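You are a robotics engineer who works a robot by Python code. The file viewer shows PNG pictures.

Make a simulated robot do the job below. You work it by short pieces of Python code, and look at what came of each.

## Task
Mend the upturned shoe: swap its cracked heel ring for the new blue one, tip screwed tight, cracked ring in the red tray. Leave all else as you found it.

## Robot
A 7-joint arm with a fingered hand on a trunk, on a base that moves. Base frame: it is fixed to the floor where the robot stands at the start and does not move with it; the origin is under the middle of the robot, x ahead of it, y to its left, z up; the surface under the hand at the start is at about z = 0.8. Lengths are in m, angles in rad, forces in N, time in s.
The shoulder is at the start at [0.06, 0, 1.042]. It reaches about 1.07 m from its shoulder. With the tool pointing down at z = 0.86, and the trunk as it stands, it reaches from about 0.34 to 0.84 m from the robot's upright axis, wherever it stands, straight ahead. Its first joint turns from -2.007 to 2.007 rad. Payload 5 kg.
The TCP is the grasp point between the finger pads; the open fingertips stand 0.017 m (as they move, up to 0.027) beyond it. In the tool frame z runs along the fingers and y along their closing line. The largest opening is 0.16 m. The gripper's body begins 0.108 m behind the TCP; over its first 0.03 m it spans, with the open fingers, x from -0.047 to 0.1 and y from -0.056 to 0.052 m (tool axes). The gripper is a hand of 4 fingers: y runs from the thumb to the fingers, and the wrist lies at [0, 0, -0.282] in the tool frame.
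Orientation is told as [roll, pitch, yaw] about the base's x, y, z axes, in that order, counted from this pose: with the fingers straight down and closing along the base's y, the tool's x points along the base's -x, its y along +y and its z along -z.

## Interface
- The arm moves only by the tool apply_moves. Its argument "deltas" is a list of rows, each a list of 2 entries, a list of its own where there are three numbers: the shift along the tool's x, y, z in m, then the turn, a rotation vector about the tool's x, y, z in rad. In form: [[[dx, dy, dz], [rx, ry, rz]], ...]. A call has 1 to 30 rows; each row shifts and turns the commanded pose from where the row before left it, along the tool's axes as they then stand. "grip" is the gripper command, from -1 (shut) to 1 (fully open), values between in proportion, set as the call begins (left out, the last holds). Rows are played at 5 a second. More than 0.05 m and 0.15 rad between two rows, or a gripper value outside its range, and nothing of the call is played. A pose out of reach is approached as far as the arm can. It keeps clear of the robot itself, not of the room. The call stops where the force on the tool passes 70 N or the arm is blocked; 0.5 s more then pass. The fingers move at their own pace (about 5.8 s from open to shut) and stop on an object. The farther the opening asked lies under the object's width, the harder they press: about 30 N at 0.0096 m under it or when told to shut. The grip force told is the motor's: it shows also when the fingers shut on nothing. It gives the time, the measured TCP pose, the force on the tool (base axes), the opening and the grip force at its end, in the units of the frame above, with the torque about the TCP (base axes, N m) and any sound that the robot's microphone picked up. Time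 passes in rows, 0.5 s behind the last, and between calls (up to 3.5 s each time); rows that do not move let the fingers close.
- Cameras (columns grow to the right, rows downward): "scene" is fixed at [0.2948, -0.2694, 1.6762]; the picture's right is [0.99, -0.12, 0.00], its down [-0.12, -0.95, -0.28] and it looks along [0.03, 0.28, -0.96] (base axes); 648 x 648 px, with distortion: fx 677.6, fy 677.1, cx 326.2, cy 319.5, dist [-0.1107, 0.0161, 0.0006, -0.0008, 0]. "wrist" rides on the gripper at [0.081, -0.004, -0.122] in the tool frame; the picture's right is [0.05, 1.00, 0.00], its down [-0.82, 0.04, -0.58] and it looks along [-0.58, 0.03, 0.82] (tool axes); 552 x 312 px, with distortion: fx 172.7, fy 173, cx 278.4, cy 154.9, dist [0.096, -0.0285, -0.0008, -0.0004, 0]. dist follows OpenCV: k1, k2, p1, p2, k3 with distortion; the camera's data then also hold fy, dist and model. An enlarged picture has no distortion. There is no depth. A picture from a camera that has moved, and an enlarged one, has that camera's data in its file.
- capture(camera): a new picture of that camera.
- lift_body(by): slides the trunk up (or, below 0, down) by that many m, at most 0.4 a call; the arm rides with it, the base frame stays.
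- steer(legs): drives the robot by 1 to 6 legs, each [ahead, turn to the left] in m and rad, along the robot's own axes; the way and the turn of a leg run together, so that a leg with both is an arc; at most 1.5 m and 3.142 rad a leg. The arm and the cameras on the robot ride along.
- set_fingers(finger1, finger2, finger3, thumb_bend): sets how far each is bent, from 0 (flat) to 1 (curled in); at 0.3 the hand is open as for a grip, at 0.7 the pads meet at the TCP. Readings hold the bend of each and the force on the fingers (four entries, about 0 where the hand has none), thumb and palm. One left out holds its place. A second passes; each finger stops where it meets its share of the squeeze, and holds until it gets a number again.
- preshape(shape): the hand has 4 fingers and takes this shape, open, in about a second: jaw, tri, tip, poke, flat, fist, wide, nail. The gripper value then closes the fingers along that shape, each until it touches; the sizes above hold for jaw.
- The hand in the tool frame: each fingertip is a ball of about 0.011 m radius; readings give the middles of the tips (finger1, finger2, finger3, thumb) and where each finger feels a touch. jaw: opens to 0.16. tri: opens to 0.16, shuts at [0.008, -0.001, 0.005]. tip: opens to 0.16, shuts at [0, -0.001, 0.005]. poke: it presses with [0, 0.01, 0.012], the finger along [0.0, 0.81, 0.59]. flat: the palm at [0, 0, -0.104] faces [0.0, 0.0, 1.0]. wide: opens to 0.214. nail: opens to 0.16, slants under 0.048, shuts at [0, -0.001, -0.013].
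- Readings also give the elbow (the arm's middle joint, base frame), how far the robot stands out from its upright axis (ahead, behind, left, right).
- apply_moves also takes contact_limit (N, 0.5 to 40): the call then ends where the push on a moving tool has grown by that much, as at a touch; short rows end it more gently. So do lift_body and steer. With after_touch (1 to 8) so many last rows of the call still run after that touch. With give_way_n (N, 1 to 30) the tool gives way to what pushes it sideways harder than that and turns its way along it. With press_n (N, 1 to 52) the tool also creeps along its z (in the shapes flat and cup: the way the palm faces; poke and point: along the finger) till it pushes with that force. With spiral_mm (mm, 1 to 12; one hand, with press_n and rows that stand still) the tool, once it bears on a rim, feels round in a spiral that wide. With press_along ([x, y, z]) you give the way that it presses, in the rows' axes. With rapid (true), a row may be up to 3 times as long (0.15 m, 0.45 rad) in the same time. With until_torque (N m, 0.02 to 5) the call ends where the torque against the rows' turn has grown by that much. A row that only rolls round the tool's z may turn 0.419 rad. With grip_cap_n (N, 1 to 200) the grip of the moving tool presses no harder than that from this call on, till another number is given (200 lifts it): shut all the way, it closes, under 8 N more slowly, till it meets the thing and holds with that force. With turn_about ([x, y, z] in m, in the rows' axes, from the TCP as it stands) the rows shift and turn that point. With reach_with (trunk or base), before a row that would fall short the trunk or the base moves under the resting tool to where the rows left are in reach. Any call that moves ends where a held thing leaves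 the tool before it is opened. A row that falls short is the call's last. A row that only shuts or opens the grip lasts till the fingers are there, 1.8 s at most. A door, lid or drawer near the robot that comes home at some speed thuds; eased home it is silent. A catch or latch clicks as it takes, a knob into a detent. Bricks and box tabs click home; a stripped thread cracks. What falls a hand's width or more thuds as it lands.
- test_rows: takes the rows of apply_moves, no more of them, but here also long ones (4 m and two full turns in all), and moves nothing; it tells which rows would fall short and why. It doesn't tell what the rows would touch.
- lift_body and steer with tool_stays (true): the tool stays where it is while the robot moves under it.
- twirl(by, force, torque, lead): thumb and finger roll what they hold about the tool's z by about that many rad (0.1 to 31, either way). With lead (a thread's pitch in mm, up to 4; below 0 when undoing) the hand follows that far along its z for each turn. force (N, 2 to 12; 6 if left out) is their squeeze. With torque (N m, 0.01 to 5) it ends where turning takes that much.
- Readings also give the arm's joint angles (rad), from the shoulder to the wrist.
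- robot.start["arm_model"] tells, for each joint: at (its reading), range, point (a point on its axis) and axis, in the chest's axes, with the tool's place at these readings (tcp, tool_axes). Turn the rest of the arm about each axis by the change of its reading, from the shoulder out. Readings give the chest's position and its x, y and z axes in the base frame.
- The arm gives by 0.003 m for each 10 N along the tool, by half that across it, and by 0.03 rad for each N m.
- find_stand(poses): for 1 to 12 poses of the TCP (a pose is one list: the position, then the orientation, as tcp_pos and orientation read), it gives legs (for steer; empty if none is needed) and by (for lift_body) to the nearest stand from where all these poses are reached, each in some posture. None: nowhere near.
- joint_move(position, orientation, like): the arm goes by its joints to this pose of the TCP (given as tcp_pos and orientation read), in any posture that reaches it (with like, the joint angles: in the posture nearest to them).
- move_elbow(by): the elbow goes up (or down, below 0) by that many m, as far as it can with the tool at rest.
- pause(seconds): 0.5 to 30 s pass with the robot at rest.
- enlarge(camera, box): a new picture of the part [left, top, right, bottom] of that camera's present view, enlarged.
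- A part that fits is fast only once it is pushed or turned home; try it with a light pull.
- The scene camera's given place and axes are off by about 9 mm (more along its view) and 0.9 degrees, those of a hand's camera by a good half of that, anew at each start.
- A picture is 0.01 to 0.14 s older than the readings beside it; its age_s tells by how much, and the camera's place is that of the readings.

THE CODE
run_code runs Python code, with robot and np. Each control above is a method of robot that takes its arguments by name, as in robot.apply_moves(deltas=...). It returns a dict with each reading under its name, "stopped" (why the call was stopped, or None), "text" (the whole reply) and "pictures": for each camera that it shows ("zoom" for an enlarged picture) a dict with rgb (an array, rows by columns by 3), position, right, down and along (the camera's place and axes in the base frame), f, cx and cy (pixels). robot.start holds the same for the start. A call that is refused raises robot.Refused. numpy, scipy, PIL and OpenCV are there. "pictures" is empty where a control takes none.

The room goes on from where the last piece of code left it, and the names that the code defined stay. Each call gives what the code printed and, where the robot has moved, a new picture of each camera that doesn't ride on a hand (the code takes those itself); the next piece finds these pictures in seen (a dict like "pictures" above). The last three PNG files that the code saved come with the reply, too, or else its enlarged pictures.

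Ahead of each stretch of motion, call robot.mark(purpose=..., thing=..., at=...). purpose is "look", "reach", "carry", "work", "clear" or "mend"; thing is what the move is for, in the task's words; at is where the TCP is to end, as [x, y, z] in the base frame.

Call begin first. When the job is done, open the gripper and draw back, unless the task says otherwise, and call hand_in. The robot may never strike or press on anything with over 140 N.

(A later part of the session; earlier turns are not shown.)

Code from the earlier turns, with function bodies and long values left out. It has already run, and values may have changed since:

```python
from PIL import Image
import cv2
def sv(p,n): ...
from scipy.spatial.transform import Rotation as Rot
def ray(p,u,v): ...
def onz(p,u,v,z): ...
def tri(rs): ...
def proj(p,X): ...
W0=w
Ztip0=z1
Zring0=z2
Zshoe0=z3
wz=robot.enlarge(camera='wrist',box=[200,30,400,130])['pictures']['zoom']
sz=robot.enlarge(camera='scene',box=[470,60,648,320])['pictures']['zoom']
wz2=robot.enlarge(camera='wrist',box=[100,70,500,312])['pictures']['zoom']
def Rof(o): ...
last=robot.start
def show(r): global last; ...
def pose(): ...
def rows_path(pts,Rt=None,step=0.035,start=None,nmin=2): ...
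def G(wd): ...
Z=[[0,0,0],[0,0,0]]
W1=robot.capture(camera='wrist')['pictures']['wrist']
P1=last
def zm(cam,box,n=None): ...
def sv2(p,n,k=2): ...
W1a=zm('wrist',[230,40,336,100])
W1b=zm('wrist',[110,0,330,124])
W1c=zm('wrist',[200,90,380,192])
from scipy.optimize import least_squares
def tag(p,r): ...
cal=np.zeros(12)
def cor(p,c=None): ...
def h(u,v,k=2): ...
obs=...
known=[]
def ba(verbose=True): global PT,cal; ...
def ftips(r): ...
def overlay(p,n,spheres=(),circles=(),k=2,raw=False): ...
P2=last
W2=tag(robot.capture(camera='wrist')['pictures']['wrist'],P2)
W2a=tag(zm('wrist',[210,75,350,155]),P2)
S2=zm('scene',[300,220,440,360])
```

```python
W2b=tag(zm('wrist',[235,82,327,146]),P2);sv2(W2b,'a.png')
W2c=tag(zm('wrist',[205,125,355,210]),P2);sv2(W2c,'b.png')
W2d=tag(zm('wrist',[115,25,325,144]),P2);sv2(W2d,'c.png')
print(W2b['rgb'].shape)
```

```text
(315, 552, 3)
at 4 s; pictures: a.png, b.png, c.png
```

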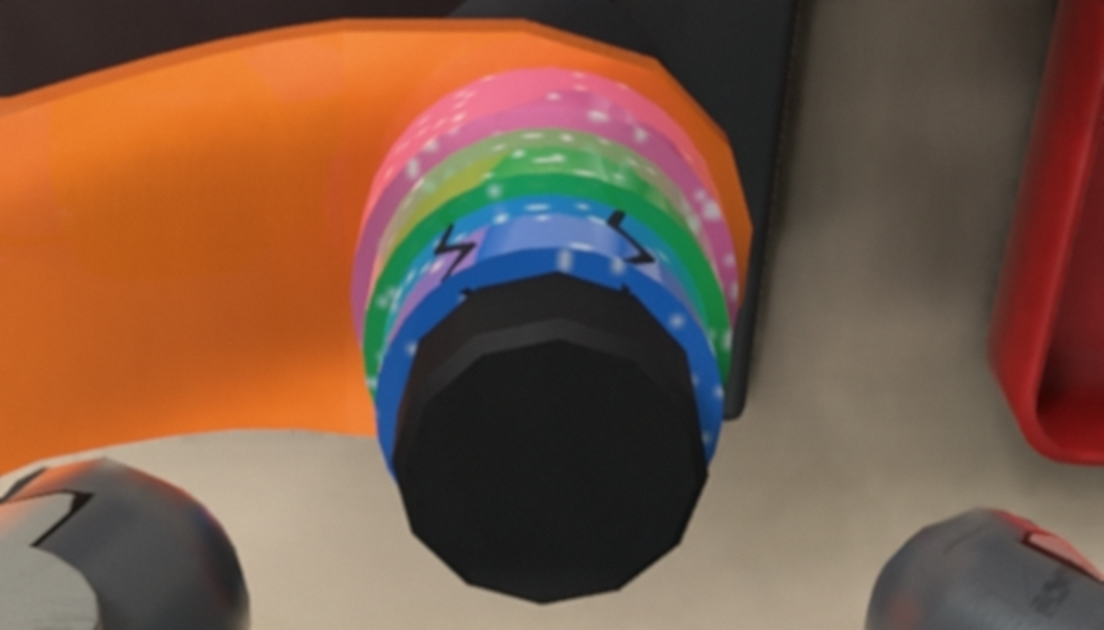

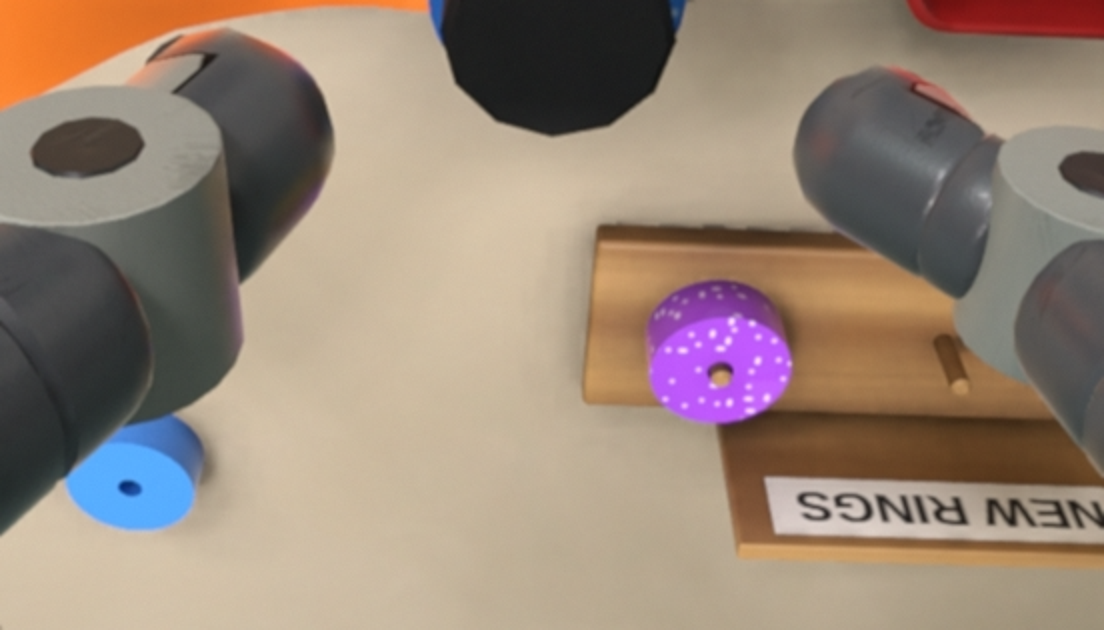

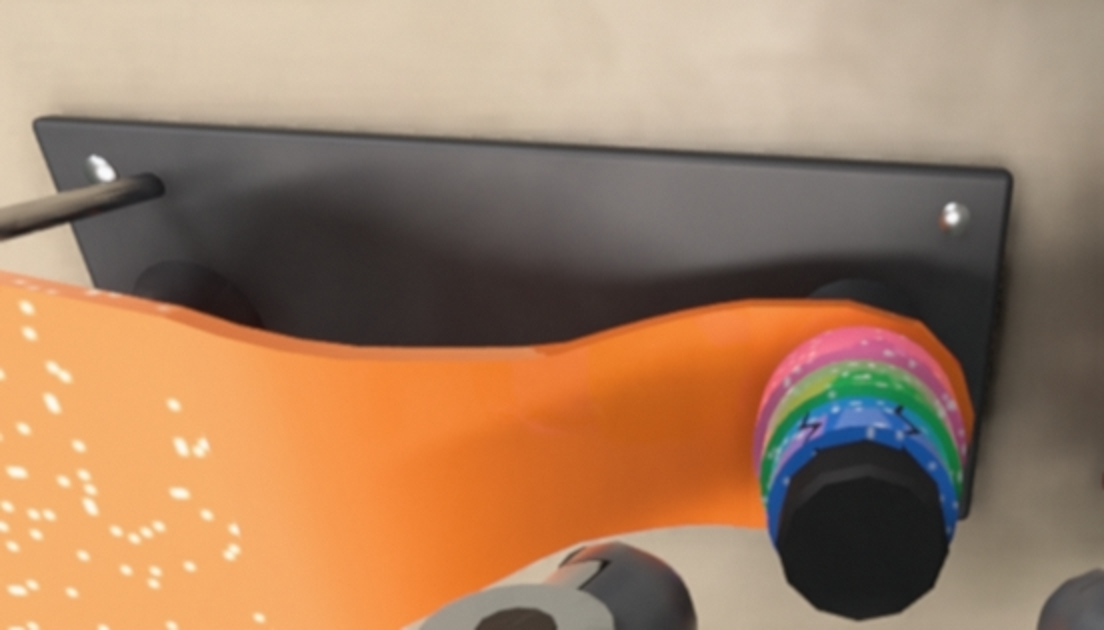

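```python
obs.pop('tip')
obs['tn']=[(Ztip0,198,230),(W1a,*h(555,272)),(W2b,*h(559,339))]
obs['tf']=[(Ztip0,475,203),(W1a,*h(543,523)),(W2b,*h(543,602))]
obs['tb']=[(Ztip0,180,272),(W1a,*h(556,241)),(W2b,*h(557,271))]
obs['riv1'].append((W2d,*h(954,218)));obs['riv3'].append((W2d,*h(100,170)))
obs['pur'].append((W2c,*h(721,377)));obs['new'].append((W2c,*h(130,488)))
obs['rk3'].append((W2c,*h(583,403)));obs['rk4'].append((W2c,*h(597,238)))
ba()
ft=ftips(P2)
for X in (ft[1],ft[3]): print((proj(cor(W2c),X)+.5)*2)
tipc=(PT['tn']+PT['tf'])/2;print(tipc)
overlay(W2c,'a.png',[(ft[1],0.011),(ft[3],0.013)],[(tipc,0.0165)])
overlay(W2b,'b.png',[],[(tipc,0.015),(tipc-[0,0,0.014],0.0165),(tipc-[0,0,0.014],0.0195),(tipc-[0,0,0.032],0.0195)])
```

```text
cal [ 0.0047  0.009  -0.0071 -0.0101  0.0041  0.0049  0.0011 -0.0022 -0.0018 -0.0054 -0.0054 -0.    ] 
sd [0.0039 0.0038 0.0036 0.0046 0.0048 0.0035 0.0028 0.0028 0.0028 0.0032 0.0039 0.0031] cost 8.338878463662192
riv1 [0.3385 0.0186 0.8101] [0.0033 0.0031 0.005 ] [0.     0.0003 0.0003]
riv2 [0.4157 0.0195 0.8076] [0.0034 0.0033 0.0051] [0.0004 0.0004]
riv3 [ 0.3386 -0.202   0.8081] [0.0032 0.0032 0.0036] [0.0003 0.0003 0.0002]
pur [0.5276 0.0493 0.8265] [0.0034 0.0032 0.0032] [0.0003 0.0001 0.0002 0.0004]
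yel [0.5273 0.1796 0.8259] [0.0035 0.0036 0.0041] [0.0004 0.0003 0.0002]
new [ 0.5918 -0.1205  0.8136] [0.0034 0.0033 0.0033] [0.0004 0.0003 0.0001 0.0005]
rk1 [0.4983 0.2158 0.8036] [0.0036 0.0038 0.0044] [0.0006 0.0003 0.0008]
rk3 [0.556  0.015  0.8086] [0.0034 0.0033 0.0032] [0.0002 0.0003 0.0005 0.0001]
rk4 [0.497  0.015  0.8072] [0.0034 0.0032 0.0032] [0.0005 0.0005 0.0003 0.0004]
tn [ 0.3625 -0.005   0.9256] [0.0031 0.0029 0.0036] [0.0001 0.0001 0.0001]
tf [ 0.3929 -0.0049  0.9251] [0.0031 0.003  0.0034] [0.0004 0.0004 0.0003]
tb [ 0.3611 -0.0048  0.9113] [0.0031 0.003  0.0037] [0.0001 0.0003 0.0003]
[865.4713 168.4382]
[223.7905 155.9192]
[ 0.3777 -0.0049  0.9253]
at 4 s; pictures: a.png, b.png
```

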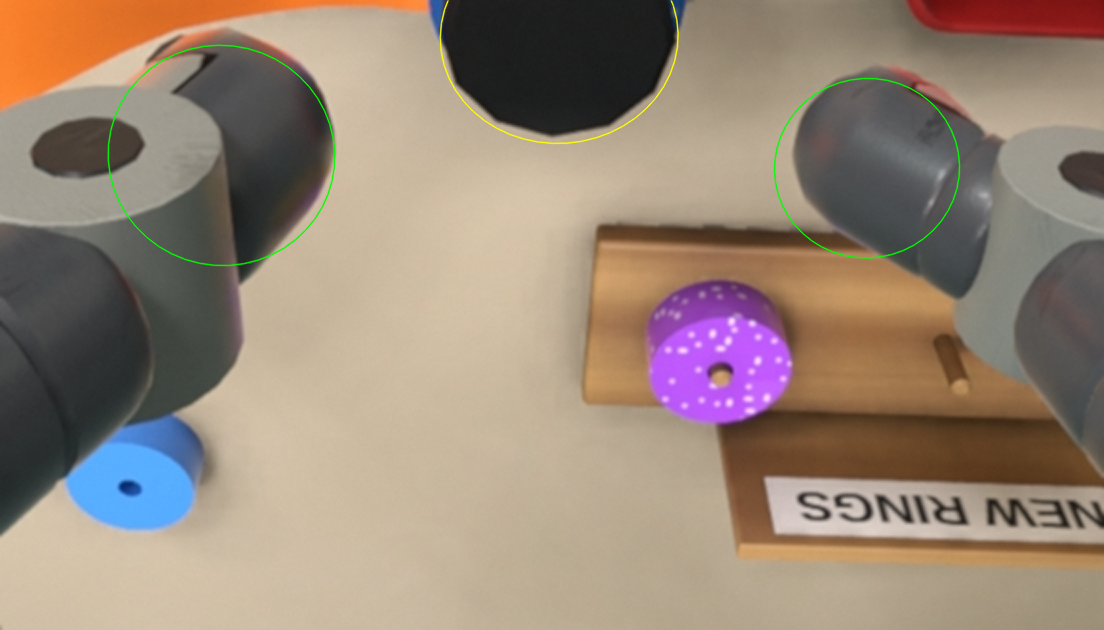

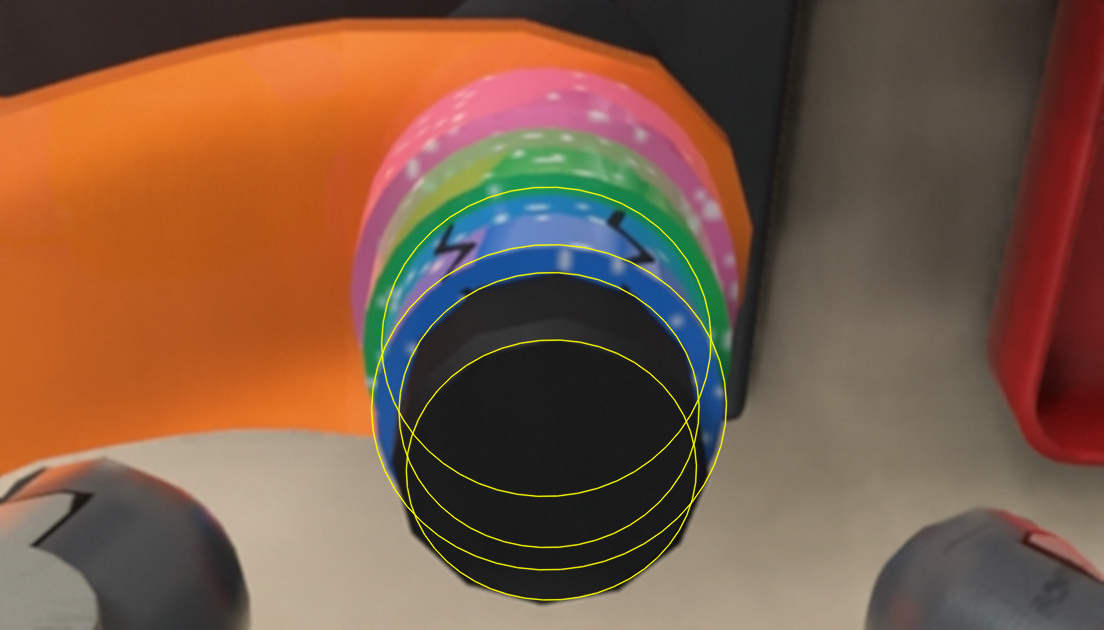

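```python
robot.mark(purpose='reach',thing='heel tip',at=[0.3785,-0.006,0.928])
r=show(robot.apply_moves(deltas=rows_path([[0.3785,-0.006,0.928]],step=0.012),grip=G(0.046)))
P3=last
W3=tag(zm('wrist',[225,100,335,170]),P3)
overlay(W3,'a.png',[(ftips(P3)[1],0.011),(ftips(P3)[3],0.013)],[(tipc,0.015),(tipc-[0,0,0.014],0.019)])
```

```text
time_s: 5.1
tcp_pos: [0.3773, -0.0065, 0.9288]
orientation: [0.0, 0.003, 0.001]
contact_force: [-0.1, -0.4, 0.3]
moment: [-0.02, 0.0, -0.03]
gripper_width: 0.0451
grasp_force: 0.1
shape: tip
bend: [0.01, 0.59, 0.01, 0.59]
finger forces: [0.0, 0.0, 0.1, 0.0, 0.0, 0.0]
fingertips: [[0.0302, 0.1235, -0.0141], [-0.0004, 0.0336, 0.0067], [-0.0296, 0.124, -0.0138], [0.0, -0.0345, 0.0042]]
joint angles: [0.105, -0.129, 0.082, 2.391, -0.262, 1.028, -1.876]
elbow: [0.0523, 0.0018, 1.4312]
joints allow a turn about the tool's z of: [5.236, -1.047]
trunk travel left (down, up): [-0.651, 0.339]
robot x, y, heading: [0.0004, 0.0034, -0.003]
stands out: [0.435, 0.302, 0.345, 0.345]
chest position: [-0.0, 0.0, 1.0421]
chest axes: [[1.0, 0.0, -0.0001], [0.0, 1.0, -0.0001], [0.0001, 0.0001, 1.0]]
at 5 s; pictures: scene, a.png
```

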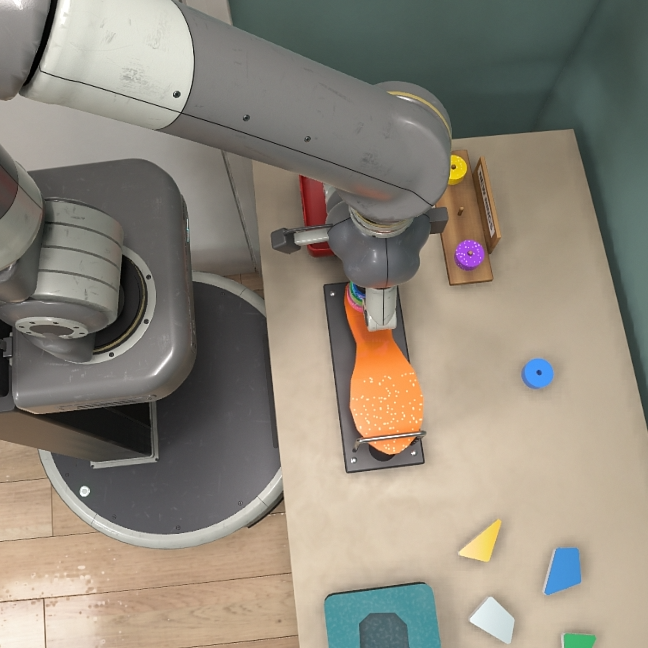

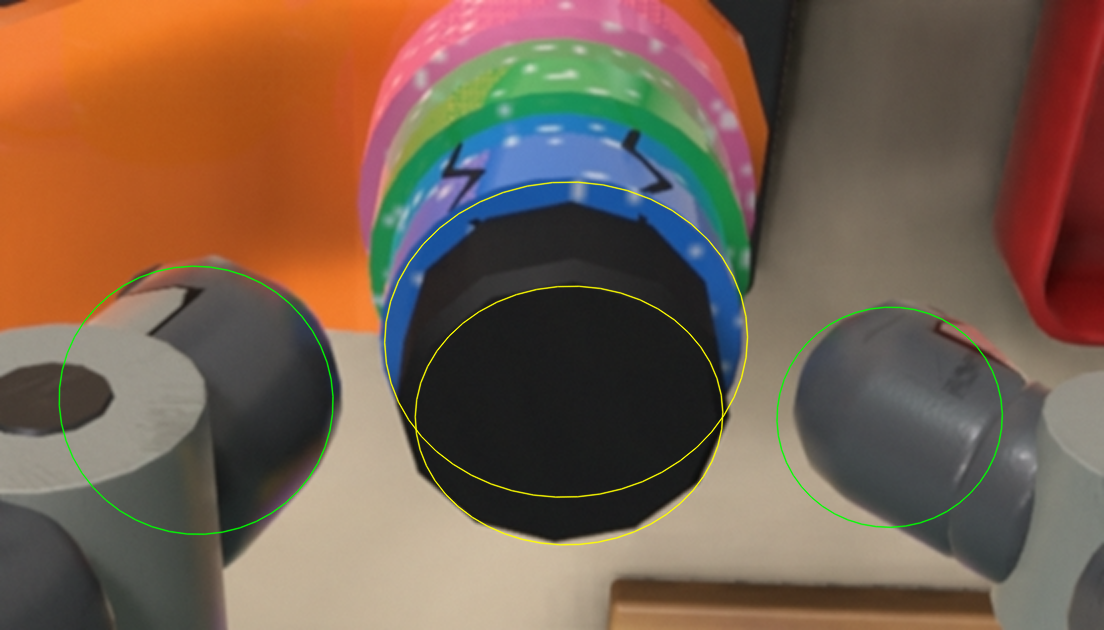

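```python
r=show(robot.apply_moves(deltas=[[[-0.001,0.0003,0.0005],[0,0,0]],Z,Z,Z,Z],grip=-1,grip_cap_n=8))
P4=last
W4=tag(zm('wrist',[225,100,335,170]),P4)
overlay(W4,'a.png',[(ftips(P4)[1],0.011),(ftips(P4)[3],0.013)],[(tipc,0.015),(tipc-[0,0,0.014],0.019)])
```

```text
time_s: 6.6
tcp_pos: [0.3782, -0.0063, 0.9289]
orientation: [0.0, 0.001, 0.001]
contact_force: [-0.1, -0.9, 0.4]
mean force: [-0.08, -0.28, -0.02]
moment: [0.03, -0.01, 0.0]
gripper_width: 0.0291
grasp_force: 7.9
shape: tip
bend: [0.12, 0.64, 0.12, 0.62]
finger forces: [0.0, 7.0, 0.0, 0.0, 7.6, 0.1]
fingertips: [[0.0299, 0.1129, -0.0045], [-0.0001, 0.0245, 0.0058], [-0.0299, 0.1133, -0.0055], [0.0003, -0.0287, 0.0039]]
touch: [-, [-0.0001, 0.0144, 0.0054], -, [0.0002, -0.0182, 0.0041]]
joint angles: [0.105, -0.126, 0.082, 2.389, -0.262, 1.026, -1.876]
elbow: [0.0523, 0.0008, 1.4322]
joints allow a turn about the tool's z of: [5.236, -1.047]
trunk travel left (down, up): [-0.651, 0.339]
robot x, y, heading: [0.0004, 0.0034, -0.003]
stands out: [0.436, 0.302, 0.345, 0.345]
chest position: [-0.0, -0.0001, 1.0421]
chest axes: [[1.0, 0.0, -0.0001], [0.0, 1.0, 0.0], [0.0001, 0.0, 1.0]]
at 7 s; pictures: scene, a.png
```

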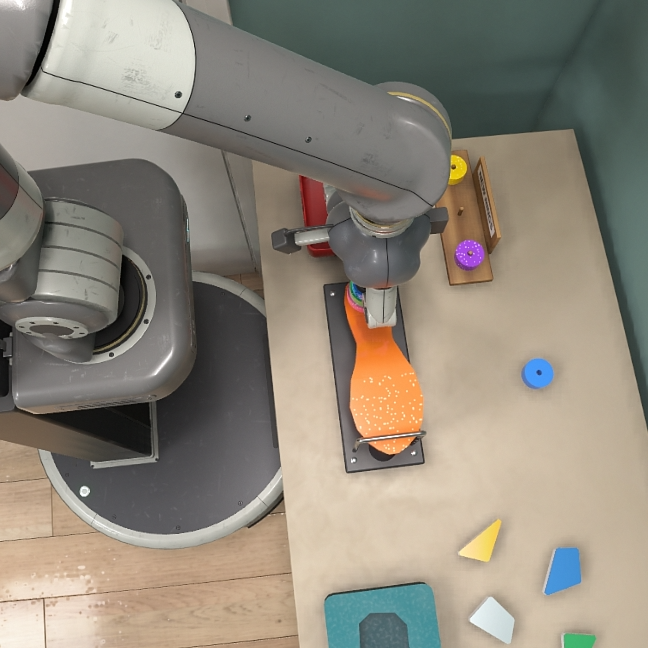

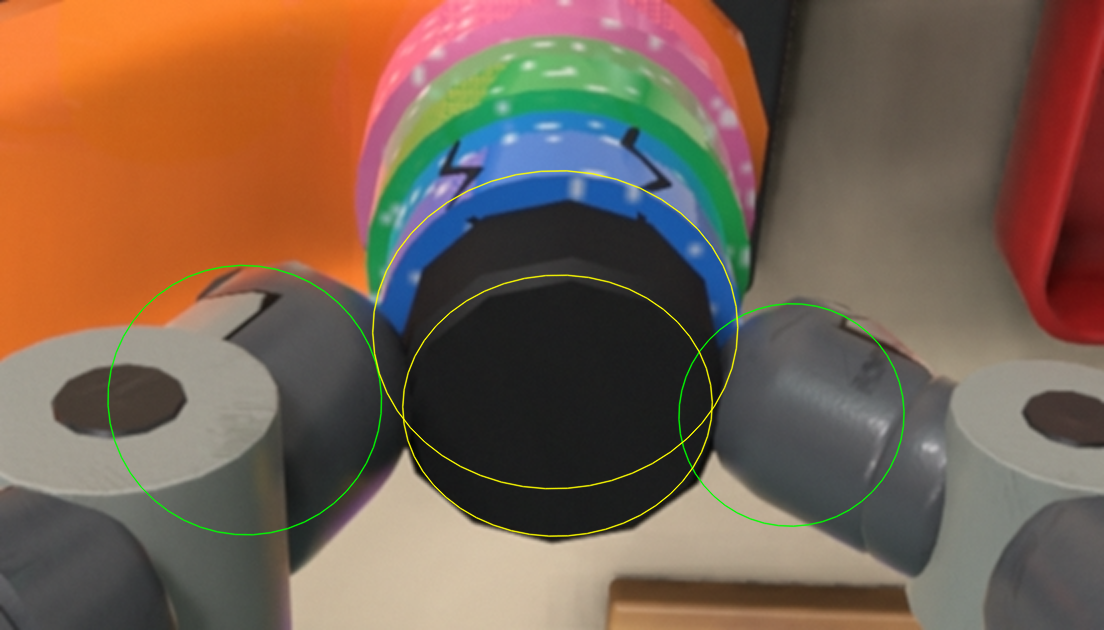

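```python
robot.mark(purpose='work',thing='heel tip',at=[0.378,-0.0065,0.933])
r=show(robot.twirl(by=-6.3,force=8,lead=-1.5))
P5=last
W5=tag(zm('wrist',[225,100,335,170]),P5)
overlay(W5,'a.png',[],[(tipc,0.015),(tipc-[0,0,0.014],0.019)])
```

```text
time_s: 33.9
tcp_pos: [0.3785, -0.0065, 0.9291]
orientation: [0.005, 0.002, 0.025]
contact_force: [0.2, -0.7, 0.2]
mean force: [0.01, 0.06, 0.02]
moment: [0.0, -0.01, -0.01]
gripper_width: 0.0399
grasp_force: 0.0
shape: tip
bend: [0.03, 0.6, 0.03, 0.6]
finger forces: [0.0, 0.1, 0.0, 0.0, 0.0, 0.1]
fingertips: [[0.0295, 0.1235, -0.0144], [0.0001, 0.0297, 0.0059], [-0.0293, 0.1231, -0.0137], [-0.0003, -0.0321, 0.0038]]
joint angles: [-0.009, -0.127, -0.033, 2.389, -0.276, 1.03, -1.894]
elbow: [0.0501, -0.001, 1.4292]
trunk travel left (down, up): [-0.651, 0.339]
robot x, y, heading: [0.0004, 0.0034, -0.003]
stands out: [0.435, 0.302, 0.345, 0.345]
chest position: [-0.0001, 0.0, 1.0421]
chest axes: [[1.0, 0.0, 0.0], [0.0, 1.0, -0.0001], [0.0, 0.0001, 1.0]]
fingers rolled: -6.301
strokes: 3
at 34 s; pictures: scene, a.png
```

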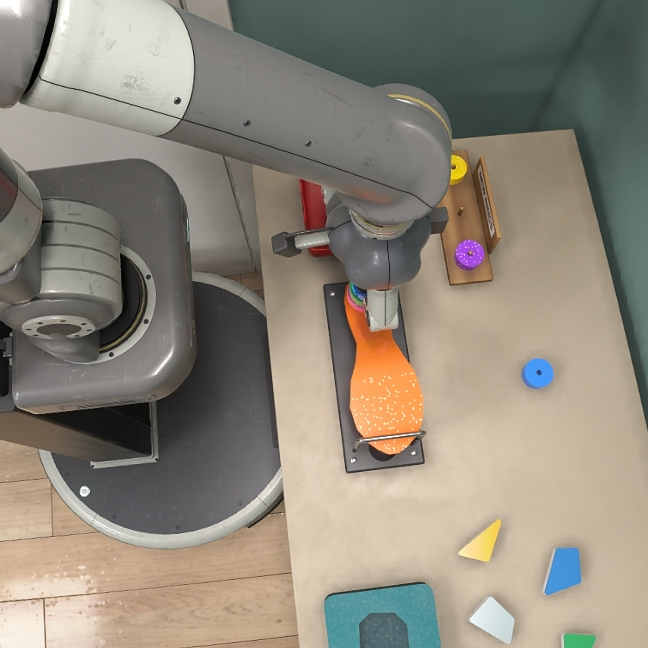

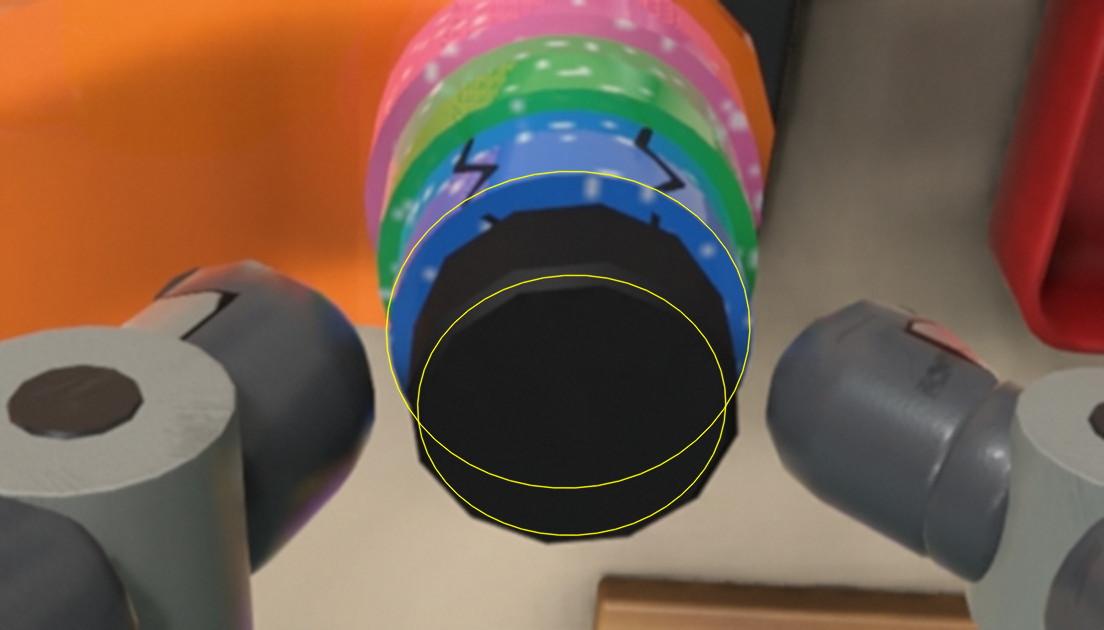

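```python
r=show(robot.twirl(by=-31,force=8,lead=-1.0))
P6=last
W6=tag(zm('wrist',[225,100,335,170]),P6)
overlay(W6,'a.png',[],[(tipc,0.015),(tipc-[0,0,0.014],0.019)])
```

```text
time_s: 98.2
tcp_pos: [0.3779, -0.0074, 0.9315]
orientation: [0.015, 0.004, 0.727]
contact_force: [-0.1, 0.9, -0.7]
mean force: [0.18, 0.95, -0.33]
moment: [0.0, -0.01, -0.01]
gripper_width: 0.0381
grasp_force: 0.1
shape: tip
bend: [0.04, 0.6, 0.06, 0.61]
finger forces: [0.0, 0.1, 0.0, 0.0, 0.0, 0.0]
fingertips: [[0.0302, 0.1215, -0.0124], [0.0001, 0.0297, 0.0059], [-0.0297, 0.1201, -0.0103], [-0.0003, -0.0321, 0.0038]]
joint angles: [-0.155, -0.124, -0.178, 2.377, -0.298, 1.051, -2.592]
elbow: [0.0525, -0.0065, 1.4342]
trunk travel left (down, up): [-0.651, 0.339]
robot x, y, heading: [0.0004, 0.0034, -0.003]
stands out: [0.446, 0.302, 0.345, 0.345]
chest position: [-0.0001, 0.0, 1.0421]
chest axes: [[1.0, 0.0, 0.0], [0.0, 1.0, -0.0001], [0.0, 0.0001, 1.0]]
fingers rolled: -16.406
strokes: 6
at 98 s; pictures: scene, a.png
```

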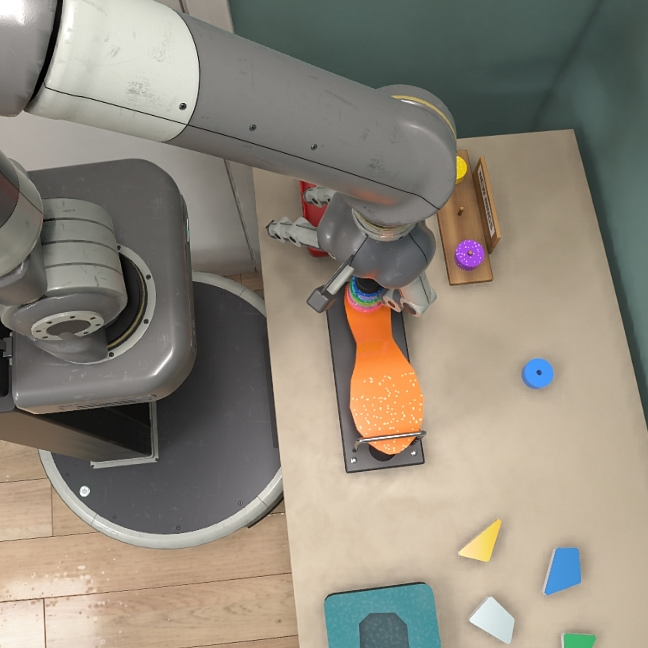

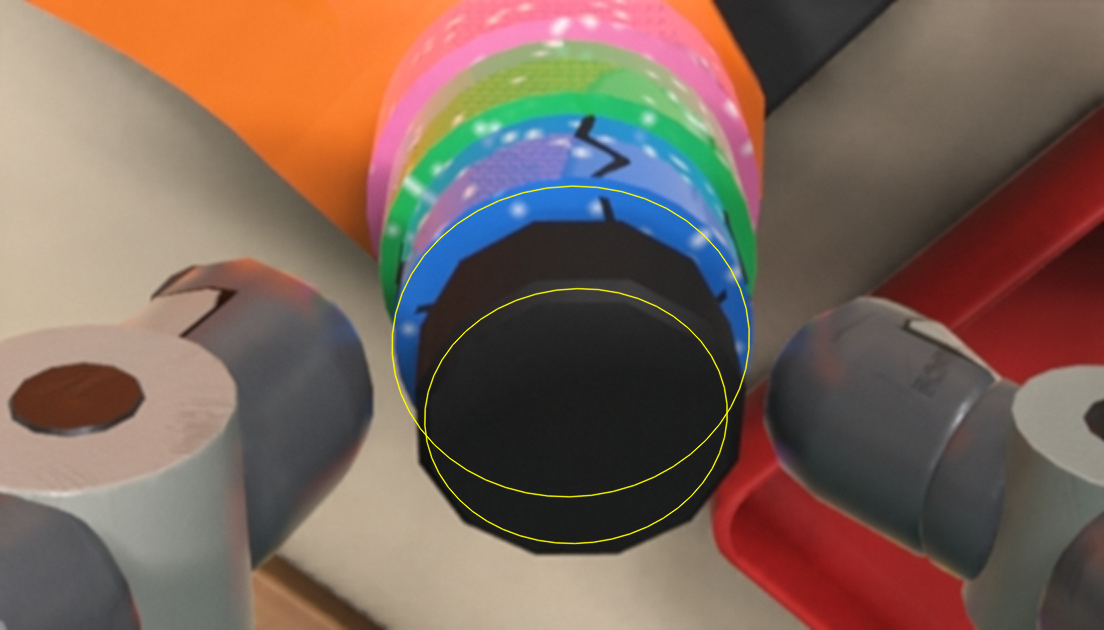

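```python
print({k:v for k,v in P6.items() if k not in('text','pictures')})
S6=zm('scene',[338,258,398,318])
Image.fromarray(np.hstack([Ztip0['rgb'],S6['rgb']])).save('a.png')
def gam(a,g=0.5): return (255*(a/255.)**g).astype(np.uint8)
Image.fromarray(gam(np.hstack([p['rgb'][:,170:400] for p in (W4,W5,W6)]),0.6)).resize((1380,630),Image.BICUBIC).save('b.png')
```

```text
{'stopped': None, 'time_s': 98.2, 'tcp_pos': [0.3779, -0.0074, 0.9315], 'orientation': [0.015, 0.004, 0.727], 'contact_force': [-0.1, 0.9, -0.7], 'mean force': [0.18, 0.95, -0.33], 'moment': [0.0, -0.01, -0.01], 'gripper_width': 0.0381, 'grasp_force': 0.1, 'shape': 'tip', 'bend': [0.04, 0.6, 0.06, 0.61], 'finger forces': [0.0, 0.1, 0.0, 0.0, 0.0, 0.0], 'fingertips': [[0.0302, 0.1215, -0.0124], [0.0001, 0.0297, 0.0059], [-0.0297, 0.1201, -0.0103], [-0.0003, -0.0321, 0.0038]], 'joint angles': [-0.155, -0.124, -0.178, 2.377, -0.298, 1.051, -2.592], 'elbow': [0.0525, -0.0065, 1.4342], 'trunk travel left (down, up)': [-0.651, 0.339], 'robot x, y, heading': [0.0004, 0.0034, -0.003], 'stands out': [0.446, 0.302, 0.345, 0.345], 'chest position': [-0.0001, 0.0, 1.0421], 'chest axes': [[1.0, 0.0, 0.0], [0.0, 1.0, -0.0001], [0.0, 0.0001, 1.0]], 'fingers rolled': -16.406, 'strokes': 6}
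at 98 s; pictures: a.png, b.png
```

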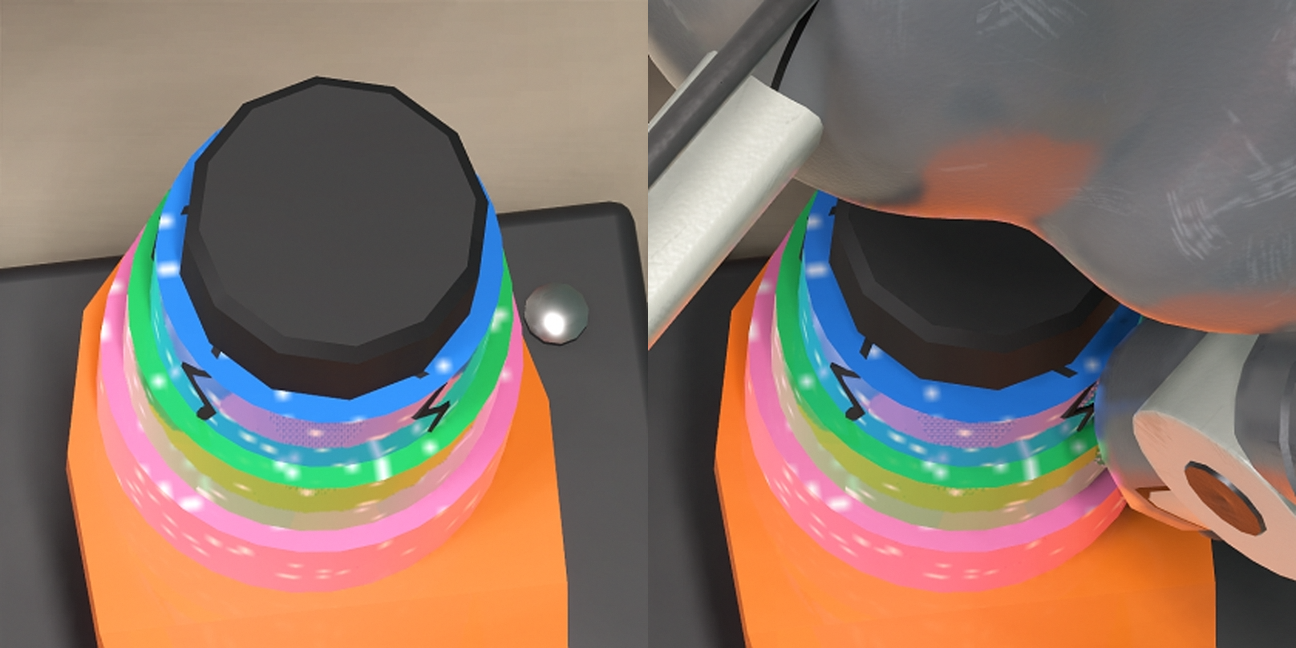

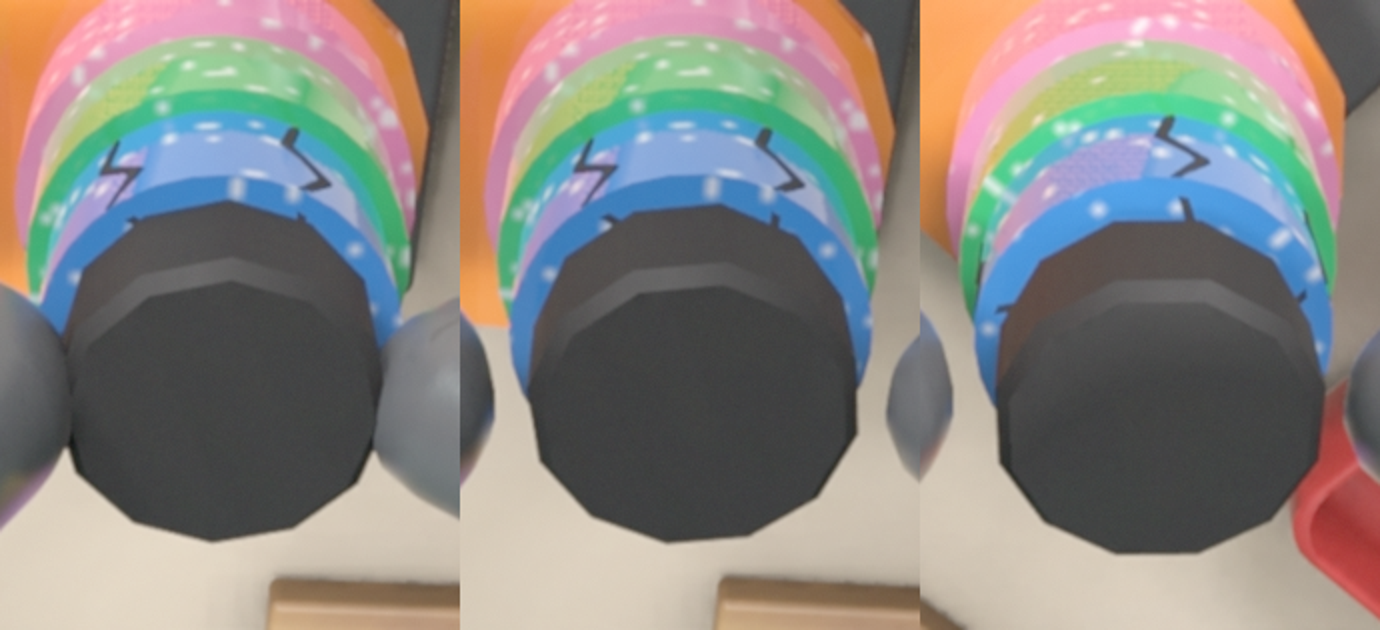

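```python
r=show(robot.twirl(by=-31,force=8,lead=-1.0)); print(r['stopped'])
P7=last
W7=tag(zm('wrist',[225,100,335,170]),P7)
overlay(W7,'a.png',[],[(tipc,0.015),(tipc-[0,0,0.014],0.019)])
S7=zm('scene',[338,258,398,318],'b.png')
```

```text
time_s: 113.2
tcp_pos: [0.3783, -0.0059, 0.9366]
orientation: [0.012, 0.0, 0.729]
contact_force: [0.4, -0.2, -0.6]
moment: [-0.02, 0.01, -0.02]
gripper_width: 0.0279
grasp_force: 8.2
shape: tip
bend: [0.27, 0.63, 0.23, 0.63]
finger forces: [0.1, 7.2, 0.0, 0.0, 7.2, 0.0]
fingertips: [[0.0303, 0.0939, 0.0045], [0.0002, 0.0242, 0.0065], [-0.03, 0.0976, 0.0027], [0.0002, -0.0264, 0.0042]]
touch: [-, [0.0002, 0.0158, 0.0048], -, [-0.0013, -0.0162, 0.004]]
joint angles: [-0.159, -0.134, -0.176, 2.372, -0.305, 1.066, -2.59]
elbow: [0.0481, -0.0087, 1.4305]
trunk travel left (down, up): [-0.651, 0.339]
robot x, y, heading: [0.0004, 0.0034, -0.003]
stands out: [0.444, 0.302, 0.345, 0.345]
chest position: [-0.0001, 0.0, 1.0421]
chest axes: [[1.0, 0.0, 0.0], [0.0, 1.0, -0.0001], [0.0, 0.0001, 1.0]]
fingers rolled: -3.142
strokes: 2
stopped: it has come off its thread and is still held
it has come off its thread and is still held
at 113 s; pictures: scene, a.png, b.png
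```

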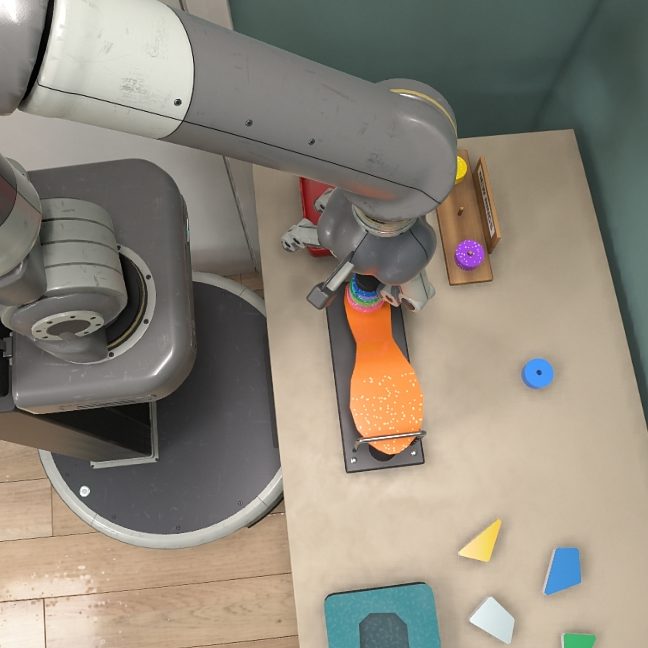

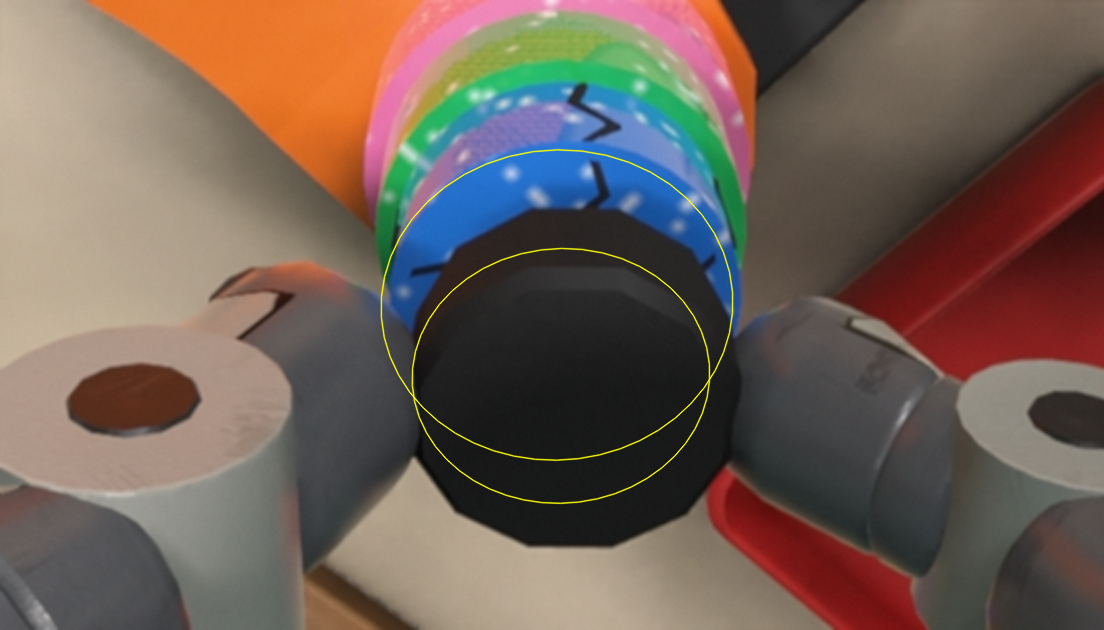

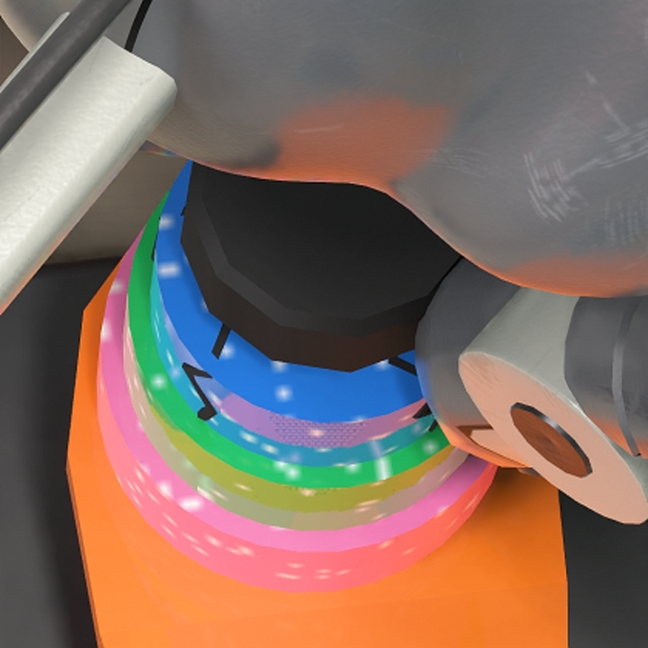

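```python
def Ry(yaw): return Rof([0,0,yaw])
robot.mark(purpose='carry',thing='heel tip',at=[0.50,-0.10,0.816])
p,R=pose()
r=show(robot.apply_moves(deltas=rows_path([p+[0,0,0.035]],Rt=R,step=0.012)))
P8=last
W8=tag(zm('wrist',[220,90,340,165]),P8)
overlay(W8,'a.png',[],[(tipc-[0,0,0.014],0.019)])
S8=zm('scene',[338,258,398,318],'b.png')
```

```text
time_s: 114.5
tcp_pos: [0.3803, -0.0061, 0.9719]
orientation: [0.012, 0.0, 0.731]
contact_force: [-0.6, 0.0, 0.1]
moment: [0.0, -0.01, 0.01]
gripper_width: 0.0279
grasp_force: 8.4
shape: tip
bend: [0.27, 0.63, 0.23, 0.63]
finger forces: [0.0, 7.3, 0.0, 0.0, 7.2, 0.0]
fingertips: [[0.0303, 0.0939, 0.0045], [0.0002, 0.0242, 0.0065], [-0.03, 0.0976, 0.0027], [0.0002, -0.0264, 0.0042]]
touch: [-, [-0.0001, 0.0163, 0.0051], -, [-0.0009, -0.0156, 0.0043]]
joint angles: [-0.159, -0.185, -0.171, 2.316, -0.354, 1.196, -2.621]
elbow: [0.0285, -0.0129, 1.4272]
joints allow a turn about the tool's z of: [5.76, -0.349]
trunk travel left (down, up): [-0.651, 0.339]
robot x, y, heading: [0.0004, 0.0034, -0.003]
stands out: [0.445, 0.302, 0.345, 0.345]
chest position: [-0.0, 0.0, 1.0421]
chest axes: [[1.0, 0.0, -0.0001], [0.0, 1.0, -0.0001], [0.0001, 0.0001, 1.0]]
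at 114 s; pictures: scene, a.png, b.png
```

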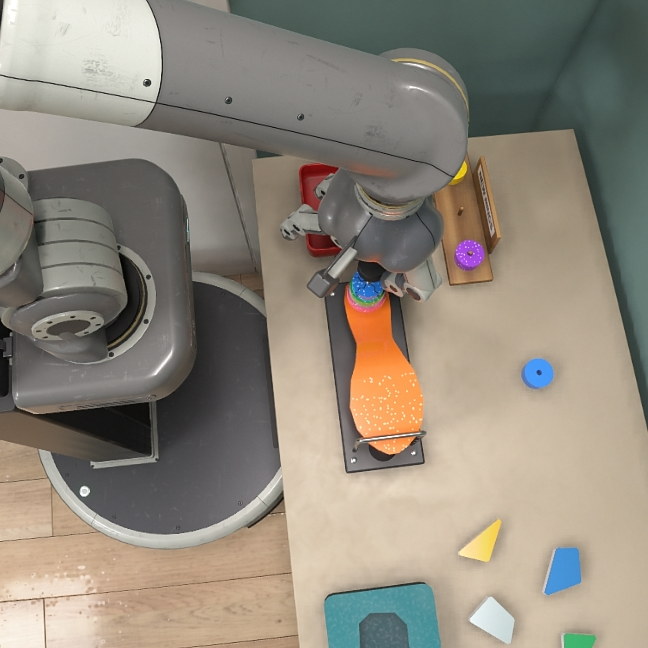

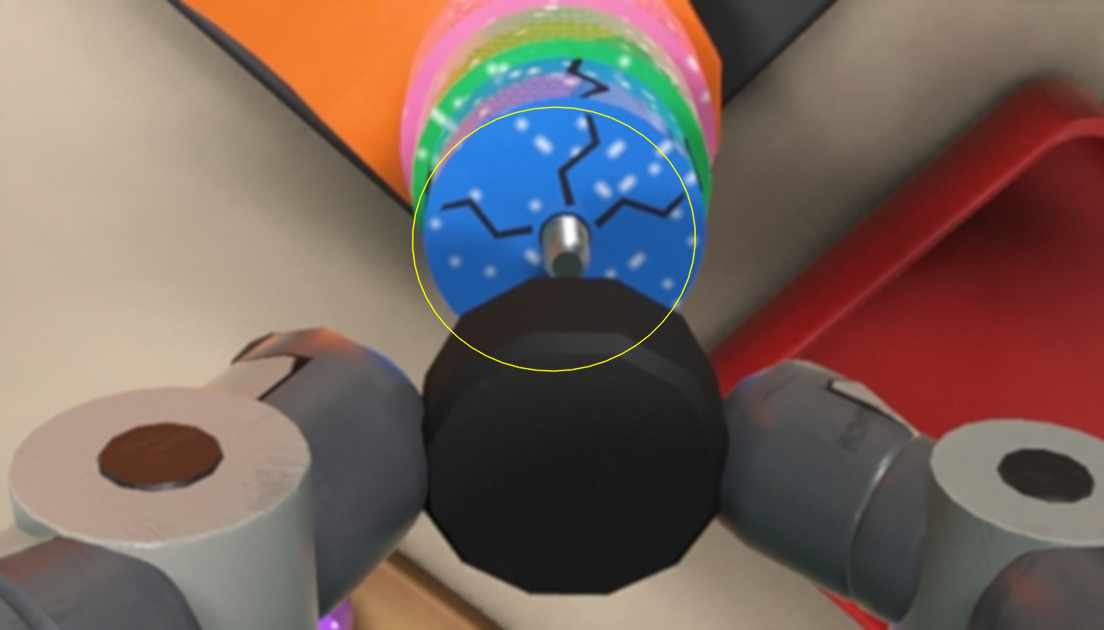

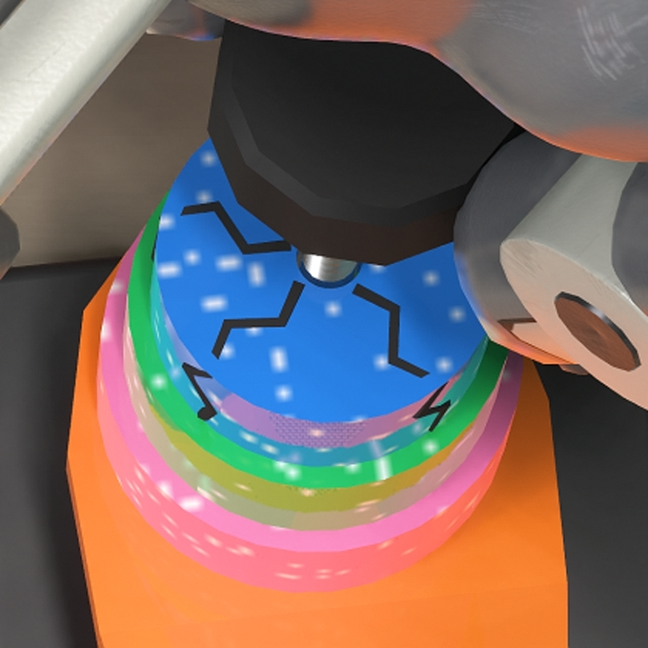

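```python
YAW=0.72; RW=Ry(YAW)
rows=rows_path([[0.46,-0.06,0.975],[0.535,-0.16,0.93],[0.55,-0.19,0.86],[0.55,-0.19,0.829]],Rt=RW)
t=robot.test_rows(deltas=rows)['text'];print(t)
assert 'every row' in t
r=show(robot.apply_moves(deltas=rows))
P9=last
W9=tag(robot.capture(camera='wrist')['pictures']['wrist'],P9);sv2(W9,'a.png')
r=show(robot.apply_moves(deltas=[[[0,0,0.002],[0,0,0]]]*10,contact_limit=2.5))
P10=last
W10=tag(zm('wrist',[220,90,340,165]),P10);sv2(W10,'b.png')
S10=zm('scene',[338,258,398,318],'c.png')
```

```text
every row is in reach
fingertips at the last pose, as now bent (base frame): [[0.464, -0.14, 0.824], [0.532, -0.173, 0.822], [0.505, -0.096, 0.825], [0.566, -0.211, 0.824]]
time_s: 117.6
tcp_pos: [0.5492, -0.1924, 0.8276]
orientation: [0.005, 0.002, 0.721]
contact_force: [-0.2, 0.2, 0.5]
moment: [-0.02, 0.0, 0.02]
gripper_width: 0.0279
grasp_force: 8.1
shape: tip
bend: [0.27, 0.63, 0.23, 0.63]
finger forces: [0.0, 7.1, 0.0, 0.1, 7.1, 0.1]
fingertips: [[0.0303, 0.0939, 0.0045], [0.0002, 0.0242, 0.0065], [-0.03, 0.0976, 0.0027], [0.0002, -0.0264, 0.0042]]
touch: [-, [-0.0001, 0.0161, 0.0052], -, [-0.0007, -0.016, 0.004]]
joint angles: [0.391, 0.508, 0.023, 1.854, -0.257, 0.918, -2.896]
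elbow: [0.2663, -0.0878, 1.3598]
joints allow a turn about the tool's z of: [6.283, -0.524]
trunk travel left (down, up): [-0.651, 0.339]
robot x, y, heading: [0.0004, 0.0034, -0.003]
stands out: [0.616, 0.302, 0.345, 0.345]
chest position: [-0.0001, 0.0, 1.0421]
chest axes: [[1.0, 0.0, 0.0001], [0.0, 1.0, -0.0001], [-0.0001, 0.0001, 1.0]]
time_s: 119.3
tcp_pos: [0.549, -0.1906, 0.8195]
orientation: [0.005, 0.002, 0.721]
contact_force: [0.6, 0.1, 1.6]
moment: [-0.03, -0.01, 0.01]
gripper_width: 0.0279
grasp_force: 8.7
shape: tip
bend: [0.27, 0.63, 0.23, 0.63]
finger forces: [0.0, 7.4, 0.0, 0.0, 8.4, 0.0]
fingertips: [[0.0303, 0.0939, 0.0045], [0.0002, 0.0242, 0.0065], [-0.03, 0.0976, 0.0027], [0.0002, -0.0264, 0.0042]]
touch: [-, [0.0, 0.016, 0.0052], -, [-0.0007, -0.0181, 0.0062]]
joint angles: [0.391, 0.52, 0.023, 1.862, -0.25, 0.89, -2.885]
elbow: [0.2697, -0.0872, 1.3575]
joints allow a turn about the tool's z of: [6.283, -0.524]
trunk travel left (down, up): [-0.651, 0.339]
robot x, y, heading: [0.0004, 0.0034, -0.003]
stands out: [0.615, 0.302, 0.345, 0.345]
chest position: [-0.0001, -0.0001, 1.042]
chest axes: [[1.0, 0.0, 0.0], [0.0, 1.0, 0.0], [0.0, 0.0, 1.0]]
stopped in row 6: the force on the tool changed by as much as was asked; the commanded pose now lies on the row's line, as far along as the tool got
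at 119 s; pictures: scene, a.png, b.png, c.png
```

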